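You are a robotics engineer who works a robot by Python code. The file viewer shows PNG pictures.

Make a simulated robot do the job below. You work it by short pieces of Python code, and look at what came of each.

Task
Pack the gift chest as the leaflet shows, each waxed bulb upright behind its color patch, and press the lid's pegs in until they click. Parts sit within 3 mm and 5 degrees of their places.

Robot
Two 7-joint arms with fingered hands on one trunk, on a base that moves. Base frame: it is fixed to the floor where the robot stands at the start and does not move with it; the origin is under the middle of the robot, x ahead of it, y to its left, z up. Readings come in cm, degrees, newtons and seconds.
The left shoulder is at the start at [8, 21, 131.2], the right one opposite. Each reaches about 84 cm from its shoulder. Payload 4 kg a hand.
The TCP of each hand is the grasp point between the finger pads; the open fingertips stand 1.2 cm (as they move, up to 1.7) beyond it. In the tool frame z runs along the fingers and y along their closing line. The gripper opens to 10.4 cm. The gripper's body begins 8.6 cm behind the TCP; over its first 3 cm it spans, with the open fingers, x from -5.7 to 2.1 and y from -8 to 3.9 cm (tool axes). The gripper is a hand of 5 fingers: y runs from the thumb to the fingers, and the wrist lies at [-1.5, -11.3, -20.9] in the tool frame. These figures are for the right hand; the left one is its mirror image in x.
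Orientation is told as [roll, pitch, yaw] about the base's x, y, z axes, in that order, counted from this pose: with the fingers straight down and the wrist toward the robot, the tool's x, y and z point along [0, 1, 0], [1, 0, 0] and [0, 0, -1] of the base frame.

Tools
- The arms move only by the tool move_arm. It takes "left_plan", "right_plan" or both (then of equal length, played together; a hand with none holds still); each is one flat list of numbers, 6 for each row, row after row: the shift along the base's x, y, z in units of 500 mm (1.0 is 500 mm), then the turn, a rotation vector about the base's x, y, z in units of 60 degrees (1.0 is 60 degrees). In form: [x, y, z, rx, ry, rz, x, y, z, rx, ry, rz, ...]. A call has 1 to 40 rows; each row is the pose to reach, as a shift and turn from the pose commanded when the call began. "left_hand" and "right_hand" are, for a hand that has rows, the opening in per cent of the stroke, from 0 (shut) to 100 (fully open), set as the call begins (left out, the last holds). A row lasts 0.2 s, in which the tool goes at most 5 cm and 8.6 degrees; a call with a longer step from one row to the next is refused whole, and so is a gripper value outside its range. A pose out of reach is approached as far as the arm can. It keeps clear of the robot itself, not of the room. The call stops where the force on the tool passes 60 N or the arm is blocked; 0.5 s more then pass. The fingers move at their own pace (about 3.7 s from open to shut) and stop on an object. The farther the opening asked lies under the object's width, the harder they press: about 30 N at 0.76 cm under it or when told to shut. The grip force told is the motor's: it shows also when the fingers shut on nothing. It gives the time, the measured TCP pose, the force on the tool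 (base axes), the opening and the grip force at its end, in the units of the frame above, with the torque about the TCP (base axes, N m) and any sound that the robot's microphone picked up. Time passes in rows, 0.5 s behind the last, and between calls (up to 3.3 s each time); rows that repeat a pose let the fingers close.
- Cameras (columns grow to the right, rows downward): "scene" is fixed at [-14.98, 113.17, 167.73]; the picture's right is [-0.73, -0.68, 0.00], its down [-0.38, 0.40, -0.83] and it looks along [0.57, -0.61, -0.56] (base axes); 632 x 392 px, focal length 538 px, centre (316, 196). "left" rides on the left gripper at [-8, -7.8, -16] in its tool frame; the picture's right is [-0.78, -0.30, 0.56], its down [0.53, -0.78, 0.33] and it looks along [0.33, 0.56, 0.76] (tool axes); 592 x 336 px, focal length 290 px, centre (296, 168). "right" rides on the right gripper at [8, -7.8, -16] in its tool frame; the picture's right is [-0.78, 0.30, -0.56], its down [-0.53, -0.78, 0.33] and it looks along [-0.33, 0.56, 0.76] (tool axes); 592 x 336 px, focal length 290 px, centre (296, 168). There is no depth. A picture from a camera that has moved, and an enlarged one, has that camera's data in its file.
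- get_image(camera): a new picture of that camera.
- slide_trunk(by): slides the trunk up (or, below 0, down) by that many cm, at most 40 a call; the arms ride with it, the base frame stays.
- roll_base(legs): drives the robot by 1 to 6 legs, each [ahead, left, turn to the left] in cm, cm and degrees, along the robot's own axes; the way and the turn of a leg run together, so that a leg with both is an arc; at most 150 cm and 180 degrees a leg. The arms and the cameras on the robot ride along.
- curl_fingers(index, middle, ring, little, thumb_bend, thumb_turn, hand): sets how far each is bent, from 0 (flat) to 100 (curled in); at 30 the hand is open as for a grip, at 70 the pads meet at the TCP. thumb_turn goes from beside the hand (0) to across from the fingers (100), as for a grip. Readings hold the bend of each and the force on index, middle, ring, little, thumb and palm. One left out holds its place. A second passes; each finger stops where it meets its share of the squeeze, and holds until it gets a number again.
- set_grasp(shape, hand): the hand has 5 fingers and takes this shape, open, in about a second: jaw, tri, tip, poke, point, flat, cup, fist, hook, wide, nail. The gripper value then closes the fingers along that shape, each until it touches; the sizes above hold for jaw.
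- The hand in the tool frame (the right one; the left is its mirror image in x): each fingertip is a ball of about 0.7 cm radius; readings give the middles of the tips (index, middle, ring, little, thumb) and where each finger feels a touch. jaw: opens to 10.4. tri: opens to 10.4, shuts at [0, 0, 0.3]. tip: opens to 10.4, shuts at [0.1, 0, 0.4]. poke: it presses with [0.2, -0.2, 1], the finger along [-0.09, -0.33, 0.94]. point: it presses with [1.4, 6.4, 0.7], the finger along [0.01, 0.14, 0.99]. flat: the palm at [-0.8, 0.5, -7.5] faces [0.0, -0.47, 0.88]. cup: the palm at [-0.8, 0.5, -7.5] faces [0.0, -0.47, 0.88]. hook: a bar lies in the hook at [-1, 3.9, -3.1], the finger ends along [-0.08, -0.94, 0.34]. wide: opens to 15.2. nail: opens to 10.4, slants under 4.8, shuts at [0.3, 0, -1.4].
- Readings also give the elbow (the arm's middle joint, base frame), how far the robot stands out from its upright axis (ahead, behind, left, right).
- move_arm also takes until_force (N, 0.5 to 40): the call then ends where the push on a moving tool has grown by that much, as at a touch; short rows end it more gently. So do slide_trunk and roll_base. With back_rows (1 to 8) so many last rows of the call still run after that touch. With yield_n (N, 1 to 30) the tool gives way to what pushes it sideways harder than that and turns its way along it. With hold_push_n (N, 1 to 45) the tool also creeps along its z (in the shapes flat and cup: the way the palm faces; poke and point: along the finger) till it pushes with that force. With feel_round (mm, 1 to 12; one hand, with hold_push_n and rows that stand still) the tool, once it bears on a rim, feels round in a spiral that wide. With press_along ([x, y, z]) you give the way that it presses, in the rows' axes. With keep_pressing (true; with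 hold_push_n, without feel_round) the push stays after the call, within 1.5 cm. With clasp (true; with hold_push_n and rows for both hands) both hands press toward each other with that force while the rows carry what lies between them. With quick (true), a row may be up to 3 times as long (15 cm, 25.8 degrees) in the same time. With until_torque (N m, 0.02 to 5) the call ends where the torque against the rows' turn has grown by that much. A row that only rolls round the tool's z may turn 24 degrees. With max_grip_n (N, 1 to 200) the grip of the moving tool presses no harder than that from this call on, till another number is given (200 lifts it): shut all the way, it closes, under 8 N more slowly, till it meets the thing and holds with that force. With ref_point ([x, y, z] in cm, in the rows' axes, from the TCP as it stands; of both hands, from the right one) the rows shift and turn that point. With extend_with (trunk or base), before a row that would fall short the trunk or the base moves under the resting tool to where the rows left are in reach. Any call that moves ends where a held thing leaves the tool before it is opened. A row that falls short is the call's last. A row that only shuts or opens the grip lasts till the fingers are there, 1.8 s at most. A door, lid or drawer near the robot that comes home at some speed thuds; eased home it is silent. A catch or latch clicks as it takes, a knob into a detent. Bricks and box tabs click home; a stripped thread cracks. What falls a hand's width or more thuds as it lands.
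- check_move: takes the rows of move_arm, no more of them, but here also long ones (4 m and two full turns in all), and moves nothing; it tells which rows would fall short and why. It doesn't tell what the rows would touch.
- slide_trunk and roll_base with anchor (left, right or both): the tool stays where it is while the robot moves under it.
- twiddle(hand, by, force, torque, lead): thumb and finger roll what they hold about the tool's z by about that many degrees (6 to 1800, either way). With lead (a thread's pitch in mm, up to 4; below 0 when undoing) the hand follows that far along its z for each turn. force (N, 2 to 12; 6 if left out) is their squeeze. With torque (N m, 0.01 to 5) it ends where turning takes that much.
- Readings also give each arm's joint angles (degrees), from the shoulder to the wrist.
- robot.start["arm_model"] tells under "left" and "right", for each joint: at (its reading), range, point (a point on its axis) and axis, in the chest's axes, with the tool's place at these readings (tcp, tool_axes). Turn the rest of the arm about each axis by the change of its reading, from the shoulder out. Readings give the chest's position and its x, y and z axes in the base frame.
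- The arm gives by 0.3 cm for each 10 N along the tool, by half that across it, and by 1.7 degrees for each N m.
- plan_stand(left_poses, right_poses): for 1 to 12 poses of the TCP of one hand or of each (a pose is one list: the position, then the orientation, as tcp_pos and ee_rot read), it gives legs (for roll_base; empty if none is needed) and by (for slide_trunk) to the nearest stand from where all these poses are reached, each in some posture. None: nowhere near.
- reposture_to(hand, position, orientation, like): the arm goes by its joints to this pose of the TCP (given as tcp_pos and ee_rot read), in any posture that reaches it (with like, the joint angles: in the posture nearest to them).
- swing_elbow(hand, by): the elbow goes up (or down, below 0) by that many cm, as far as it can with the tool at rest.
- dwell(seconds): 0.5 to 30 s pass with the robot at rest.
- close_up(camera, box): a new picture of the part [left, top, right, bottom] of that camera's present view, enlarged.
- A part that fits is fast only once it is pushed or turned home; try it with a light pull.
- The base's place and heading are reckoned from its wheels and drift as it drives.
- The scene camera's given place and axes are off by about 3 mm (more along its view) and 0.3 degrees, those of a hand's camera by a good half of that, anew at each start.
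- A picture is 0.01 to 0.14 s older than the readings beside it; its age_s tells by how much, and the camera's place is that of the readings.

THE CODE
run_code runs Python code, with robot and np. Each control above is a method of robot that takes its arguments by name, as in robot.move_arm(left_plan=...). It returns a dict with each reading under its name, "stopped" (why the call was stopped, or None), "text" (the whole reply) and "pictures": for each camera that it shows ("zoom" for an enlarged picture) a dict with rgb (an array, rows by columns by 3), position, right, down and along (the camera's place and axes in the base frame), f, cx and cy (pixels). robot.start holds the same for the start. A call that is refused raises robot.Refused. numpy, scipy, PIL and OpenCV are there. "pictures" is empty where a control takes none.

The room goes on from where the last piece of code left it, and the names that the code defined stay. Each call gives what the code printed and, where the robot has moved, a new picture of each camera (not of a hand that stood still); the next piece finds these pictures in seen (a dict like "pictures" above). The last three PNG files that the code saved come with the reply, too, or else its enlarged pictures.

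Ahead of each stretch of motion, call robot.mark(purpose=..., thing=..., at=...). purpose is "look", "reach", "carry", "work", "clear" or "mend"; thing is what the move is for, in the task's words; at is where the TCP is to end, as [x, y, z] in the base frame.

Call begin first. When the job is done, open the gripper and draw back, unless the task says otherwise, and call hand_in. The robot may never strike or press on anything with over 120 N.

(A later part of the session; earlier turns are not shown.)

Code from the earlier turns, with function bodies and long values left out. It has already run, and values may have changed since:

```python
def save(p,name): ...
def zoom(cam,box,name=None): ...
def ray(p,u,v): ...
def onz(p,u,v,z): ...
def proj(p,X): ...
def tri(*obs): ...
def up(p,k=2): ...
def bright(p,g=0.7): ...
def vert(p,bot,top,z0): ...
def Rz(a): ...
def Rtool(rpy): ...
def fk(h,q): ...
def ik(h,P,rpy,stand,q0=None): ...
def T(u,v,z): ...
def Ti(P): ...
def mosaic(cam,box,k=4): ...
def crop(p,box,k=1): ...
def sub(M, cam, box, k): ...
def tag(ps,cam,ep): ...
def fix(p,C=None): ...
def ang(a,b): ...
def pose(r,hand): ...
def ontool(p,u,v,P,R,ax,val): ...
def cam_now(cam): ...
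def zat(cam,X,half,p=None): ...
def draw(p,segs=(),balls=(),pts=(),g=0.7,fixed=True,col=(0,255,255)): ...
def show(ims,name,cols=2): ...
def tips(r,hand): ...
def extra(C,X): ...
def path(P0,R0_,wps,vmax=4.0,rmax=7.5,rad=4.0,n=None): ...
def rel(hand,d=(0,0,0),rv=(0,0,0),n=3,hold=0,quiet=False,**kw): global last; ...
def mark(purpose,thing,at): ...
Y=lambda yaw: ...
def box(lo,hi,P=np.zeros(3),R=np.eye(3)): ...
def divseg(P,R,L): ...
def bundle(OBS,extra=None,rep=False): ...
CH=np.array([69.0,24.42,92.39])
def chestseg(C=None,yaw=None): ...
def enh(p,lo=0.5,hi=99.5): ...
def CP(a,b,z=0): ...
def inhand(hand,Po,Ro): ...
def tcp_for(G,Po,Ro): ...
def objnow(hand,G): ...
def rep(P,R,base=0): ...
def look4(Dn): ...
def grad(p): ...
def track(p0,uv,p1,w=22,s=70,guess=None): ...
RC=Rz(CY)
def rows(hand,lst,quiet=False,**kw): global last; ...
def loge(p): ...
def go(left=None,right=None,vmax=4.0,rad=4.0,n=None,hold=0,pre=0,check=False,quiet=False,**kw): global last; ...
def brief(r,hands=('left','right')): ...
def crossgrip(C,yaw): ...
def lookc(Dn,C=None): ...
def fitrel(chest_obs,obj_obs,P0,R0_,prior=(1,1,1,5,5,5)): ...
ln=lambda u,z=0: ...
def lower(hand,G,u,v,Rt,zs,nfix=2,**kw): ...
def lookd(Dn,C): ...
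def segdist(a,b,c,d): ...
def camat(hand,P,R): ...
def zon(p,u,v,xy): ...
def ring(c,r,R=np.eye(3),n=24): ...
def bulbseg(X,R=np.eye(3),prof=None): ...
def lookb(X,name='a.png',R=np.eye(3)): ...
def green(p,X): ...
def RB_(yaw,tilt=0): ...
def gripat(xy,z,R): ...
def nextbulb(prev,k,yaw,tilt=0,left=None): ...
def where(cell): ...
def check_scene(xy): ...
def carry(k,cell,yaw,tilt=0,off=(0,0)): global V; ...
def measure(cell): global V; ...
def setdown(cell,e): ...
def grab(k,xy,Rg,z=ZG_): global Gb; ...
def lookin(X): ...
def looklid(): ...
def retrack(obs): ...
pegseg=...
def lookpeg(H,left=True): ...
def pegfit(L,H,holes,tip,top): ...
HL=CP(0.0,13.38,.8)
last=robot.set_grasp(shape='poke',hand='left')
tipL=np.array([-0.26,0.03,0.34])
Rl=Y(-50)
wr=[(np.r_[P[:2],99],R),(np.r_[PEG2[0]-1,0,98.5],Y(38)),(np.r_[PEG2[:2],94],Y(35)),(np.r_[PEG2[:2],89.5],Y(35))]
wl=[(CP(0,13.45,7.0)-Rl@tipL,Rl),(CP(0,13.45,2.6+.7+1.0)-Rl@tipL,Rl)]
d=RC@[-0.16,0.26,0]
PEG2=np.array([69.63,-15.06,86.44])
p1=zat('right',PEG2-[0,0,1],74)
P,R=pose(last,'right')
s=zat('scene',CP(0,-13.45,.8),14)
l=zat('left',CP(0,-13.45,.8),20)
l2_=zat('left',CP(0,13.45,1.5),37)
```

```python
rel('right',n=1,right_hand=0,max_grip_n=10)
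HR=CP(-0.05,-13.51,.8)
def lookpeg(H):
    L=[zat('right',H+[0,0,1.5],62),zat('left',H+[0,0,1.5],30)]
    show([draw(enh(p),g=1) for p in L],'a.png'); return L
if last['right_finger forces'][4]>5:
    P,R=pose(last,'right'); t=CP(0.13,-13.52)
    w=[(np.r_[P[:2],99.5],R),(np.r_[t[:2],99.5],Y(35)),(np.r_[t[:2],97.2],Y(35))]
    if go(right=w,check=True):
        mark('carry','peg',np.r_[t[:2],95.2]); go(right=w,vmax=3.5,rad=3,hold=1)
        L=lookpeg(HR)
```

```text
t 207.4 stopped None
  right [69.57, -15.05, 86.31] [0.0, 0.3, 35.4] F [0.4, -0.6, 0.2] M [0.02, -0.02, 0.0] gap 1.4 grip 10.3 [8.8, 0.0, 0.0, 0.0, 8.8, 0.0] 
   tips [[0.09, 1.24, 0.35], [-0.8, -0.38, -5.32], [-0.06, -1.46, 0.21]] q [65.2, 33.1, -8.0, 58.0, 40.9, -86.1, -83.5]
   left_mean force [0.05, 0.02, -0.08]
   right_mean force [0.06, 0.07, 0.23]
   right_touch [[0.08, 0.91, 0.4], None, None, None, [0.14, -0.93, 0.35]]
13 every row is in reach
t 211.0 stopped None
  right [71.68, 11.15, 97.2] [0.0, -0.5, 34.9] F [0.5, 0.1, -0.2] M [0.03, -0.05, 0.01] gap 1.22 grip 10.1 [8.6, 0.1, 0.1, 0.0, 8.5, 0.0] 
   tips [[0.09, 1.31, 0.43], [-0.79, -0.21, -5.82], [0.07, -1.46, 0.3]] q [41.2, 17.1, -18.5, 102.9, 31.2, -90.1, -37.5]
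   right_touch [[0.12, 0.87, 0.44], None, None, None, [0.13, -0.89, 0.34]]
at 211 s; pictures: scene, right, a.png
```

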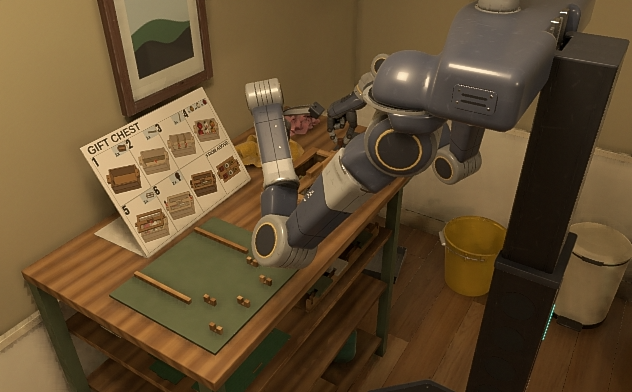

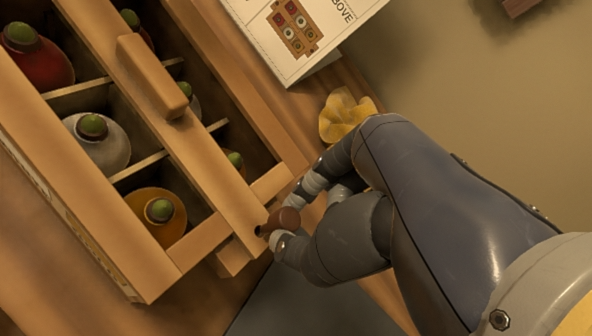

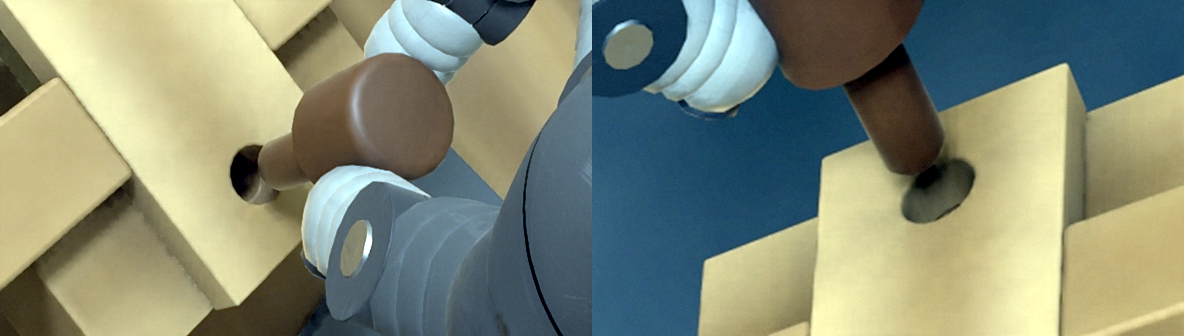

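```python
fs=[]
for p,h_ in zip(L,[(255,174.5),(346,190.5)]):
    f=fix(p); d=np.array(h_)-proj(f,HR); f['cx']+=d[0]; f['cy']+=d[1]; fs.append(f)
A,e=tri((fs[0],282,163),(fs[1],321,143)); print(RC.T@(A-CH),e)
Bt=onz(fs[0],404,117,A[2]+3.6); print(RC.T@(Bt-CH)); ax=(Bt-A)/np.linalg.norm(Bt-A)
show([draw(up(enh(f),1.5),segs=ring(A,.39)+ring(Bt,.75)+ring(Bt-ax*1.55,.9)+ring(HR,.48)+ring(CP(0,-13.45),.43),g=1,fixed=False) for f in fs],'b.png',cols=1)
```

```text
[ -0.01 -13.5    1.64] [0.018364380301911263, 0.01836438030193605]
[ -0.05 -13.47   5.24]
at 211 s; pictures: b.png
```

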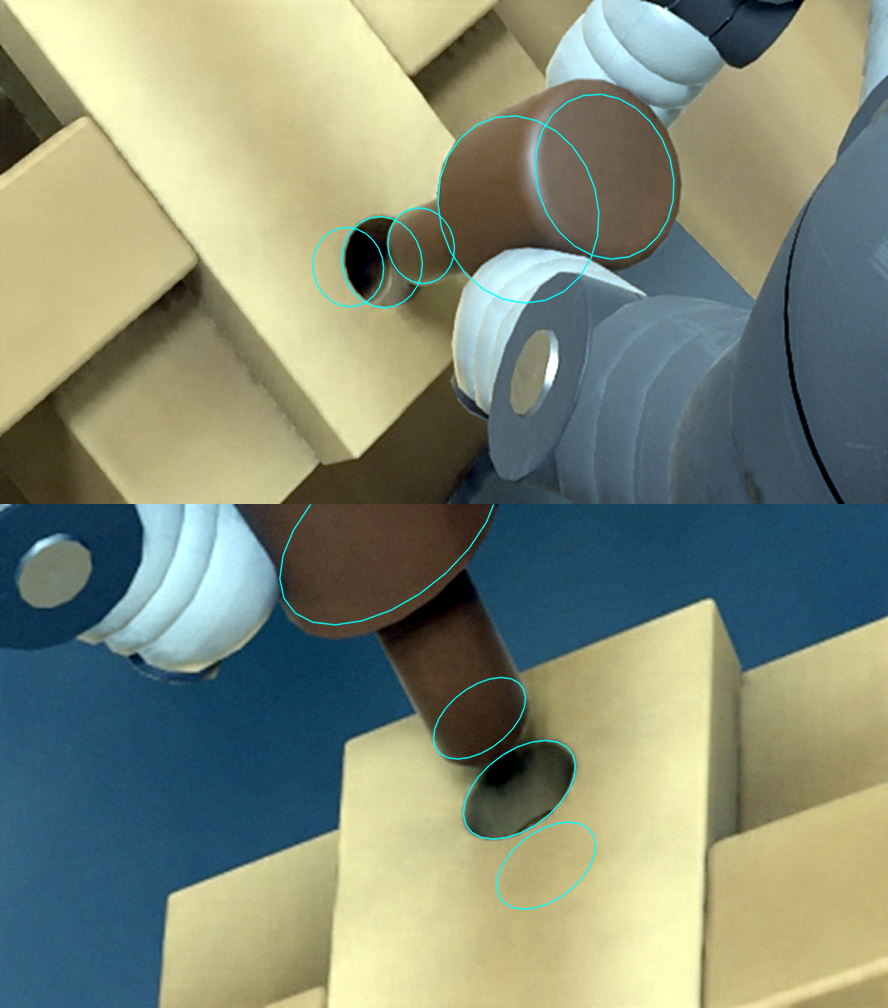

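```python
mark('work','peg',np.array(last['right_tcp_pos'])-[0,0,2.2])
rows('right',[(RC@[0,0.02,-z],[0,0,0]) for z in (.3,.65,1.0,1.3,1.6,1.9,2.2,2.45,2.65,2.8)],until_force=6)
L=lookpeg(HR)
```

```text
t 213.4 stopped stopped in row 9 (right hand): the force on the tool changed by as much as was asked; the commanded pose now lies on the row's line, as far along as the tool got
  right [71.74, 11.12, 95.12] [0.0, -0.5, 34.9] F [0.9, -0.7, -0.3] M [-0.03, -0.02, -0.02] gap 1.37 grip 10.4 [10.1, 0.0, 0.0, 0.0, 8.8, 0.0] 
   tips [[0.15, 1.18, 0.34], [-0.79, -0.21, -5.82], [0.0, -1.47, 0.32]] q [41.2, 14.8, -18.4, 100.9, 30.6, -86.6, -39.9]
   right_touch [[0.08, 0.77, 0.43], None, None, None, [0.07, -1.03, 0.3]]
at 213 s; pictures: scene, right, a.png
```

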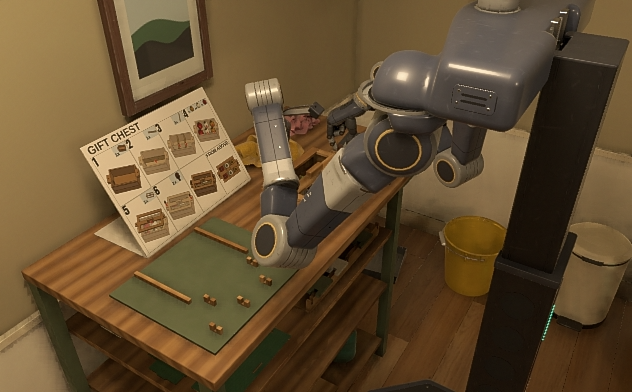

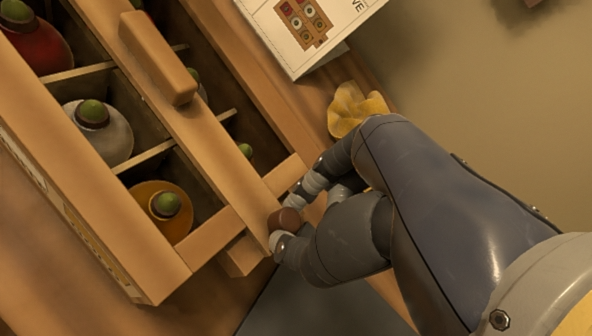

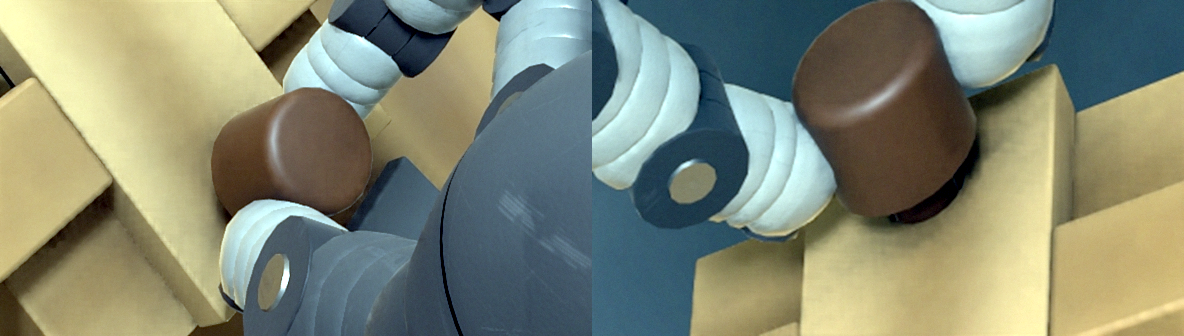

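```python
P,R=pose(last,'right'); tipL=np.array([-0.2,0.08,0.33]); Rl=Y(-50)
wr=[(np.r_[P[:2],101],R),([64,-12,103],Y(35))]
wl=[(CP(0,-13.45,8.5)-Rl@tipL,Rl),(CP(0,-13.45,4.8)-Rl@tipL,Rl)]
if go(left=wl,right=wr,check=True,rad=2.5):
    mark('clear','peg',wr[-1][0]); rel('right',n=1,right_hand=32,quiet=True); print(last['right_finger_gap'],last['right_finger forces'])
    mark('reach','peg',wl[-1][0]); go(left=wl,right=wr,rad=2.5,right_hand=70)
    l=up(zat('left',CP(0,-13.45,3),74),1.5)
    show([draw(p,segs=bulbseg(CP(0,-13.45,3.1),prof=[(0,.75),(-1.55,.9)]),balls=[(tips(last,'left')[0],.7)]) for p in (l,)],'a.png')
    print(RC.T@(tips(last,'left')[0]-CH))
```

```text
10 every row is in reach
3.38 [0.0, 0.1, 0.0, 0.0, 0.0, 0.0]
t 218.1 stopped None
  left [71.71, 11.29, 97.56] [-0.1, 0.1, -49.9] F [-0.3, -0.1, 0.5] M [0.0, 0.01, 0.0] gap 0.0 grip 0.0 [0.0, 0.1, 0.0, 0.1, 0.0, 0.0] 
   tips [[-0.18, 0.1, 0.3], [0.94, -0.33, -4.66], [-0.72, -0.33, -4.12]] q [-30.3, 59.3, -48.0, 47.6, 38.2, -57.6, 2.9]
  right [64.09, -11.87, 102.87] [-0.2, 0.3, 34.9] F [-0.3, -0.3, 0.4] M [-0.02, 0.02, -0.03] gap 7.06 grip 0.1 [0.0, 0.1, 0.0, 0.0, 0.1, 0.0] 
   tips [[-0.01, 4.27, 0.44], [-1.0, -0.42, -4.68], [-0.06, -4.4, 0.36]] q [66.4, 33.8, -3.5, 91.5, 43.6, -114.9, -64.4]
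[  0.05 -13.58   4.87]
at 218 s; pictures: scene, right, left, a.png
```

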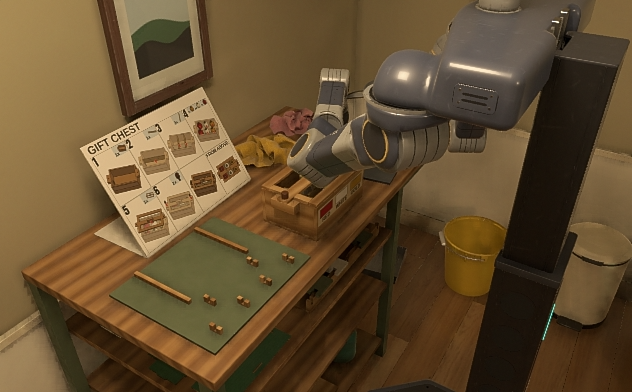

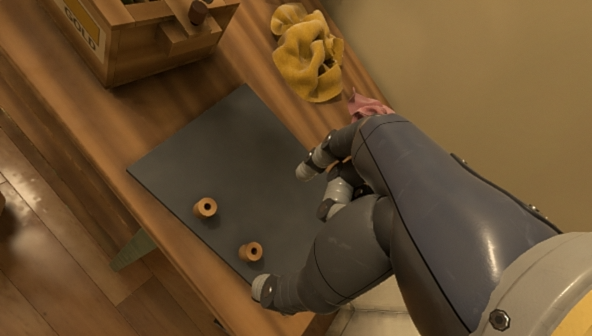

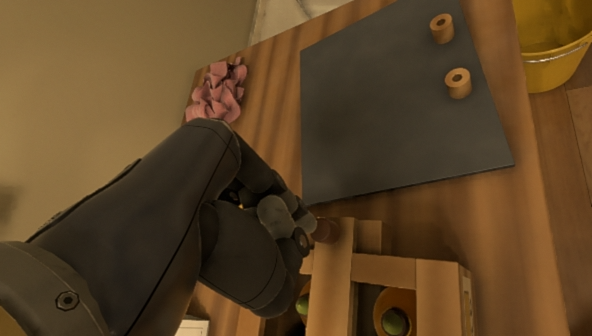

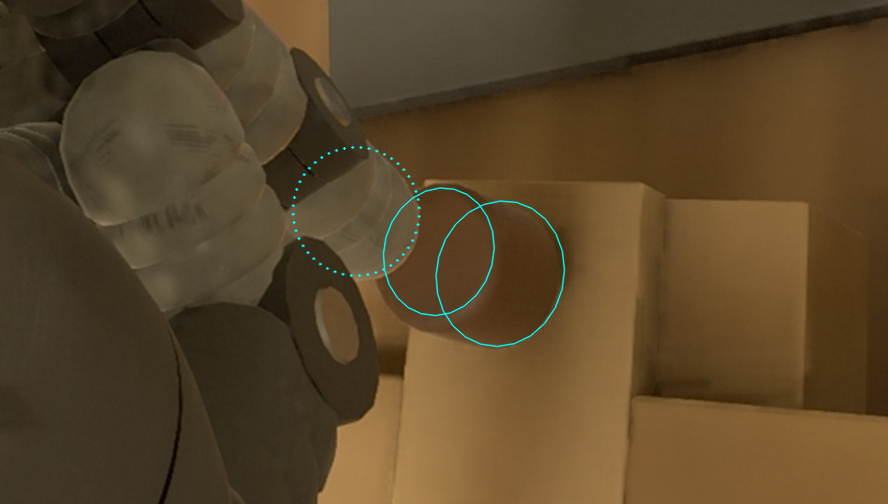

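```python
d=RC@[-0.03,0.08,0]
mark('work','peg',np.array(last['left_tcp_pos'])+d-[0,0,1.8])
rows('left',[(d*min(1,z/.7)+[0,0,-z],[0,0,0]) for z in (.4,.8,1.15,1.45,1.75,2.0,2.25,2.5,2.7,2.9,3.1,3.25)],until_force=29)
l=zat('left',CP(0,-13.45,1.5),49); r_=zat('right',CP(0,-13.45,1.0),37); show([enh(l)['rgb'],enh(r_)['rgb']],'a.png')
```

```text
t 220.9 stopped None
  left [71.95, 11.01, 95.91] [-0.2, -1.2, -50.2] F [0.8, 2.0, 22.7] M [-0.08, 0.11, -0.05] gap 0.0 grip 0.0 [22.4, 0.0, 0.0, 0.0, 0.1, 0.0] 
   tips [[-0.29, -0.24, 0.2], [0.94, -0.33, -4.66], [-0.57, -0.4, -4.07]] q [-31.2, 58.1, -47.5, 44.6, 38.1, -53.3, 1.3]
   left_touch [[-0.59, 0.04, 0.9], None, None, None, None]
   heard snap
at 221 s; pictures: scene, left, a.png
```

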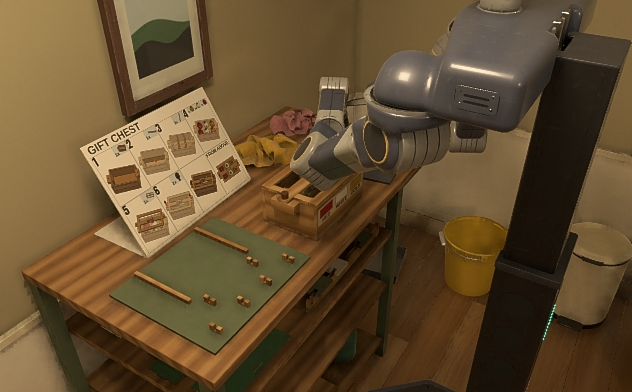

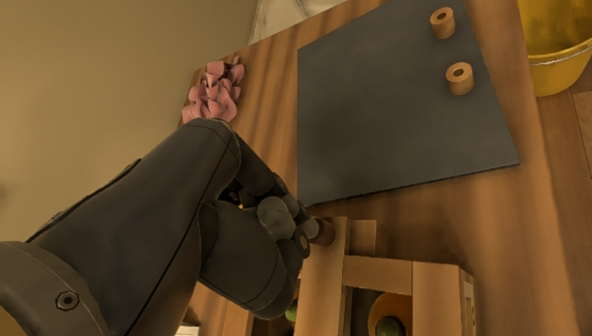

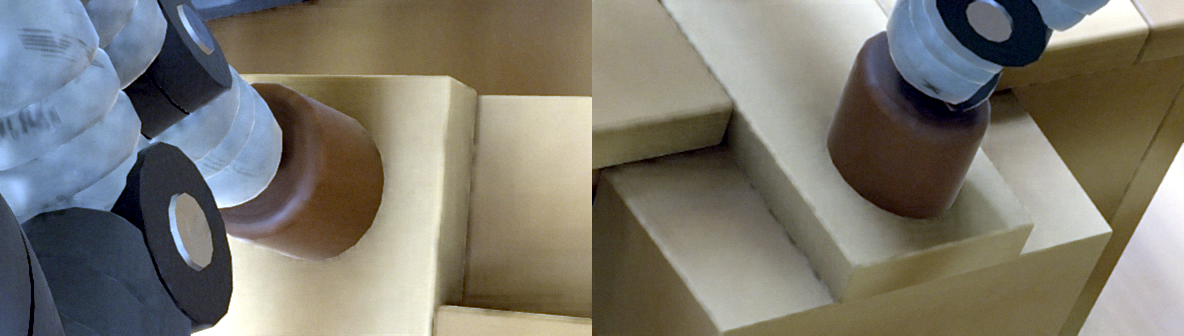

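```python
mark('clear','peg',[62,46,106])
r=go(left=[([71.9,11.1,106],Y(-50)),([62,46,106],Y(-50))])
print(last['text'])
```

```text
t 224.1 stopped None
  left [61.58, 46.38, 104.34] [0.1, 1.1, -50.2] F [1.0, 0.4, -0.1] M [0.02, -0.02, 0.0] gap 0.0 grip 0.1 [0.0, 0.0, 0.0, 0.0, 0.0, 0.0] 
   tips [[-0.17, 0.13, 0.26], [0.94, -0.33, -4.66], [-0.73, -0.31, -4.09]] q [31.0, 34.5, -46.1, 107.4, 49.0, -96.2, -24.1]
t: 224.1
left_tcp_pos: [61.58, 46.38, 104.34]
left_ee_rot: [0.1, 1.1, -50.2]
left_ft_force: [1.0, 0.4, -0.1]
left_moment: [0.02, -0.02, 0.0]
left_finger_gap: 0.0
left_finger_force: 0.1
left_shape: poke
left_bend: [71.0, 93.0, 95.0, 96.0, 100.0, 100.0]
left_finger forces: [0.0, 0.0, 0.0, 0.0, 0.0, 0.0]
left_fingertips: [[-0.17, 0.13, 0.26], [0.94, -0.33, -4.66], [2.45, -0.76, -5.6], [3.83, -0.96, -6.23], [-0.73, -0.31, -4.09]]
left_joint angles: [31.0, 34.5, -46.1, 107.4, 49.0, -96.2, -24.1]
left_elbow: [34.48, 64.17, 105.88]
right_tcp_pos: [64.1, -11.9, 102.99]
right_ee_rot: [-0.2, 0.3, 34.9]
right_ft_force: [0.9, -0.3, 0.4]
right_moment: [0.01, -0.02, -0.03]
right_finger_gap: 7.06
right_finger_force: 0.0
right_shape: tip
right_bend: [42.0, 93.0, 95.0, 96.0, 44.0, 100.0]
right_finger forces: [0.1, 0.1, 0.0, 0.1, 0.0, 0.0]
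right_fingertips: [[-0.01, 4.27, 0.44], [-1.0, -0.42, -4.68], [-2.46, -0.68, -5.45], [-3.58, -0.76, -6.25], [-0.06, -4.4, 0.36]]
right_joint angles: [66.4, 33.9, -3.5, 91.2, 43.6, -114.9, -64.5]
right_elbow: [40.88, -1.41, 104.89]
left joints allow a turn about the tool's z of: [170.0, -80.0]
trunk travel left (down, up): [-68.7, 15.3]
robot x, y, heading: [20.15, 30.04, 11.4]
stands out: [50.6, 27.0, 36.8, 61.3]
chest position: [20.48, 30.06, 131.23]
chest axes: [[0.9807, 0.1955, -0.002], [-0.1955, 0.9807, 0.0009], [0.0021, -0.0005, 1.0]]
at 224 s; pictures: scene, left
```

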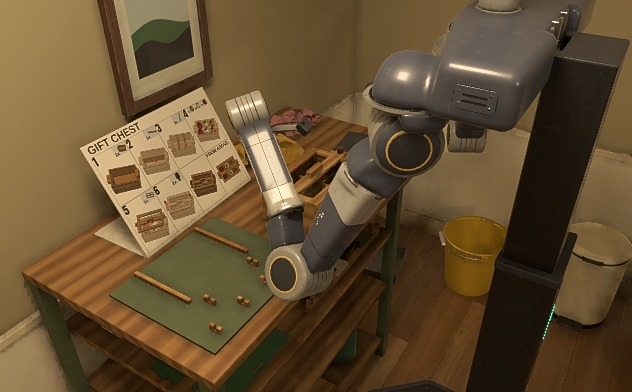

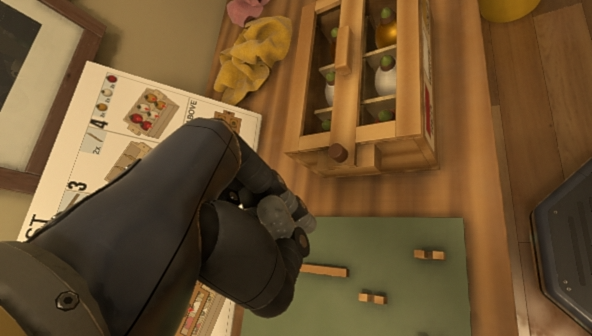

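```python
last=robot.set_grasp(shape='jaw',hand='left')
print(last['left_finger_gap'],last['left_tcp_pos'],last['stopped'])
a=robot.close_up(camera='left',box=[240,0,500,190])['pictures']['zoom']['rgb']
b=robot.close_up(camera='scene',box=[70,80,270,260])['pictures']['zoom']['rgb']
c=robot.get_image(camera='right')['pictures']['right']['rgb']
from PIL import Image
Image.fromarray(np.asarray(a).astype(np.uint8)).resize((np.asarray(a).shape[1]*2,np.asarray(a).shape[0]*2),Image.LANCZOS).save('a.png')
Image.fromarray(np.asarray(b).astype(np.uint8)).resize((np.asarray(b).shape[1]*2,np.asarray(b).shape[0]*2),Image.LANCZOS).save('b.png')
Image.fromarray(np.asarray(c).astype(np.uint8)).resize((np.asarray(c).shape[1]*2,np.asarray(c).shape[0]*2),Image.LANCZOS).save('c.png')
```

```text
9.49 [61.59, 46.36, 104.32] None
at 225 s; pictures: scene, left, a.png, b.png, c.png
```

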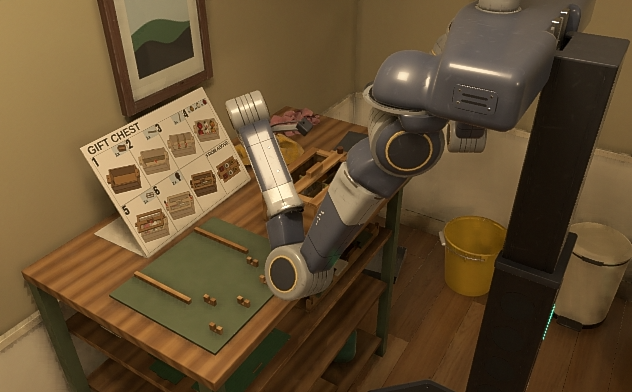

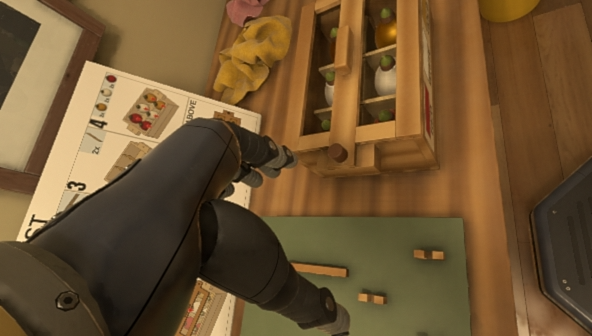

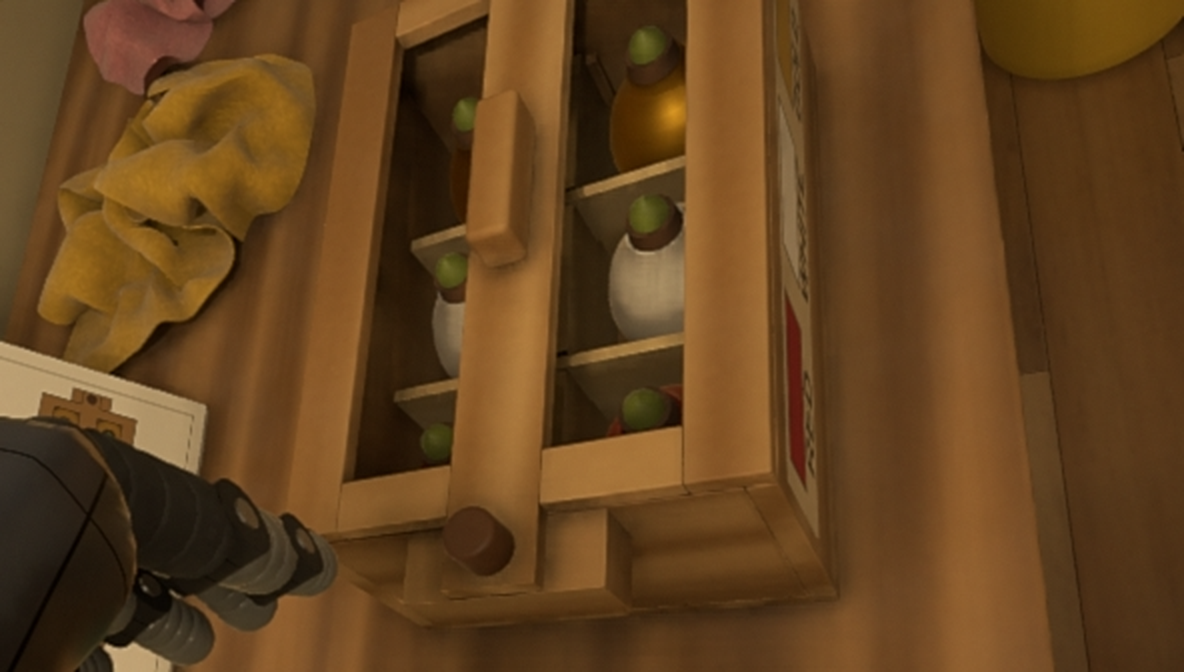

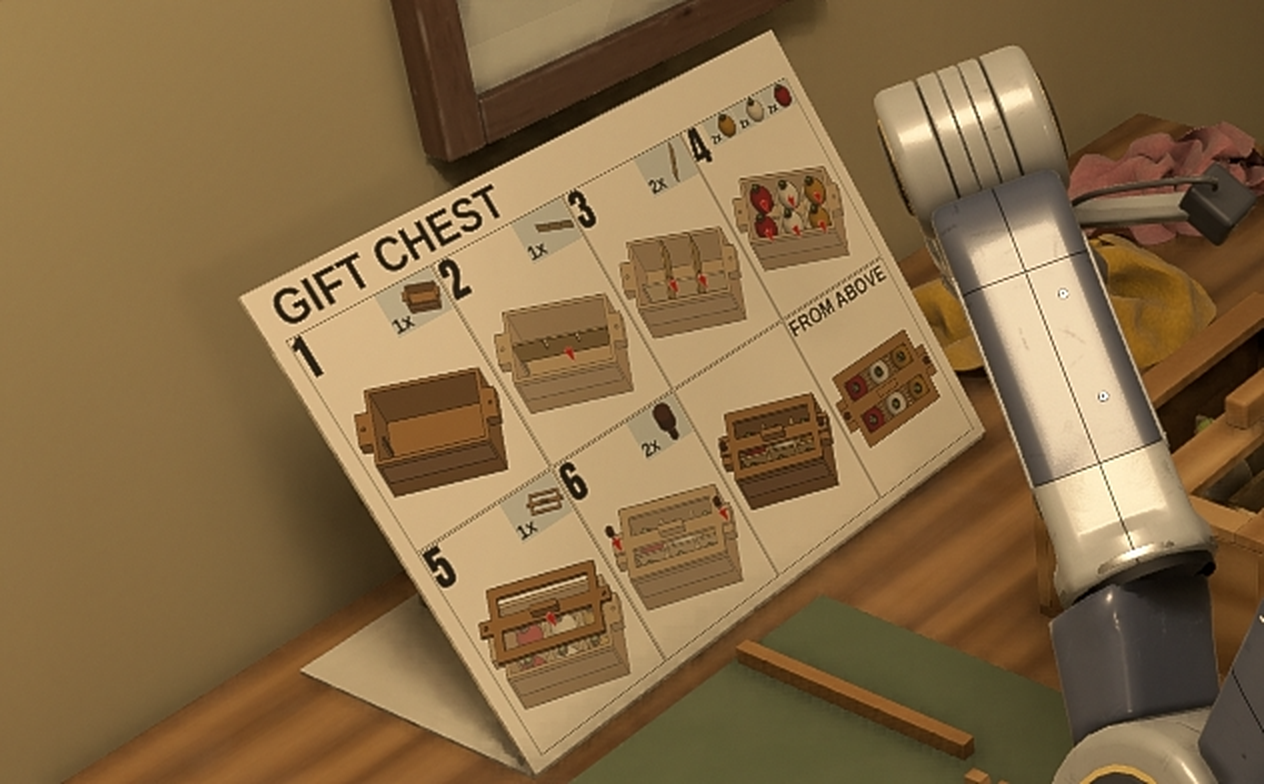

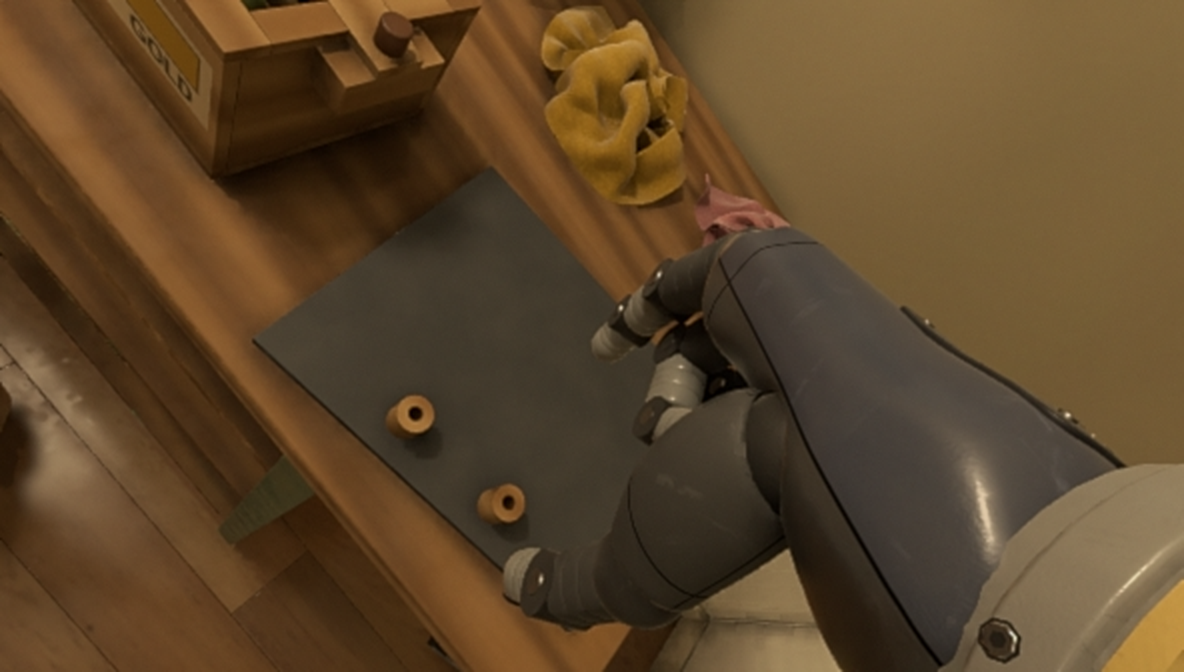

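```python
a=robot.close_up(camera='right',box=[140,0,260,68])['pictures']['zoom']['rgb']
b=robot.close_up(camera='left',box=[285,120,405,188])['pictures']['zoom']['rgb']
im=np.hstack([np.asarray(a),np.asarray(b)]).astype(float)
im=np.clip(255*(im/255)**0.7*1.1,0,255).astype(np.uint8)
Image.fromarray(im).save('a.png')
```

```text
at 225 s; pictures: a.png
```

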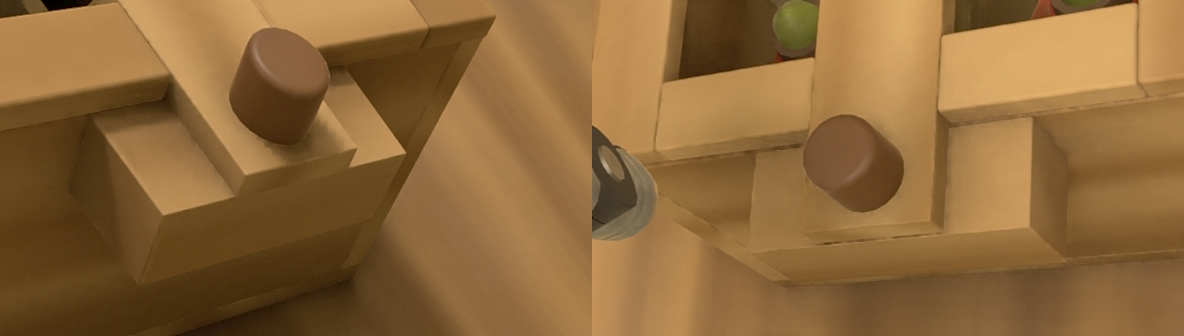

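Request:
hand_in()

```text
Handed in.
```

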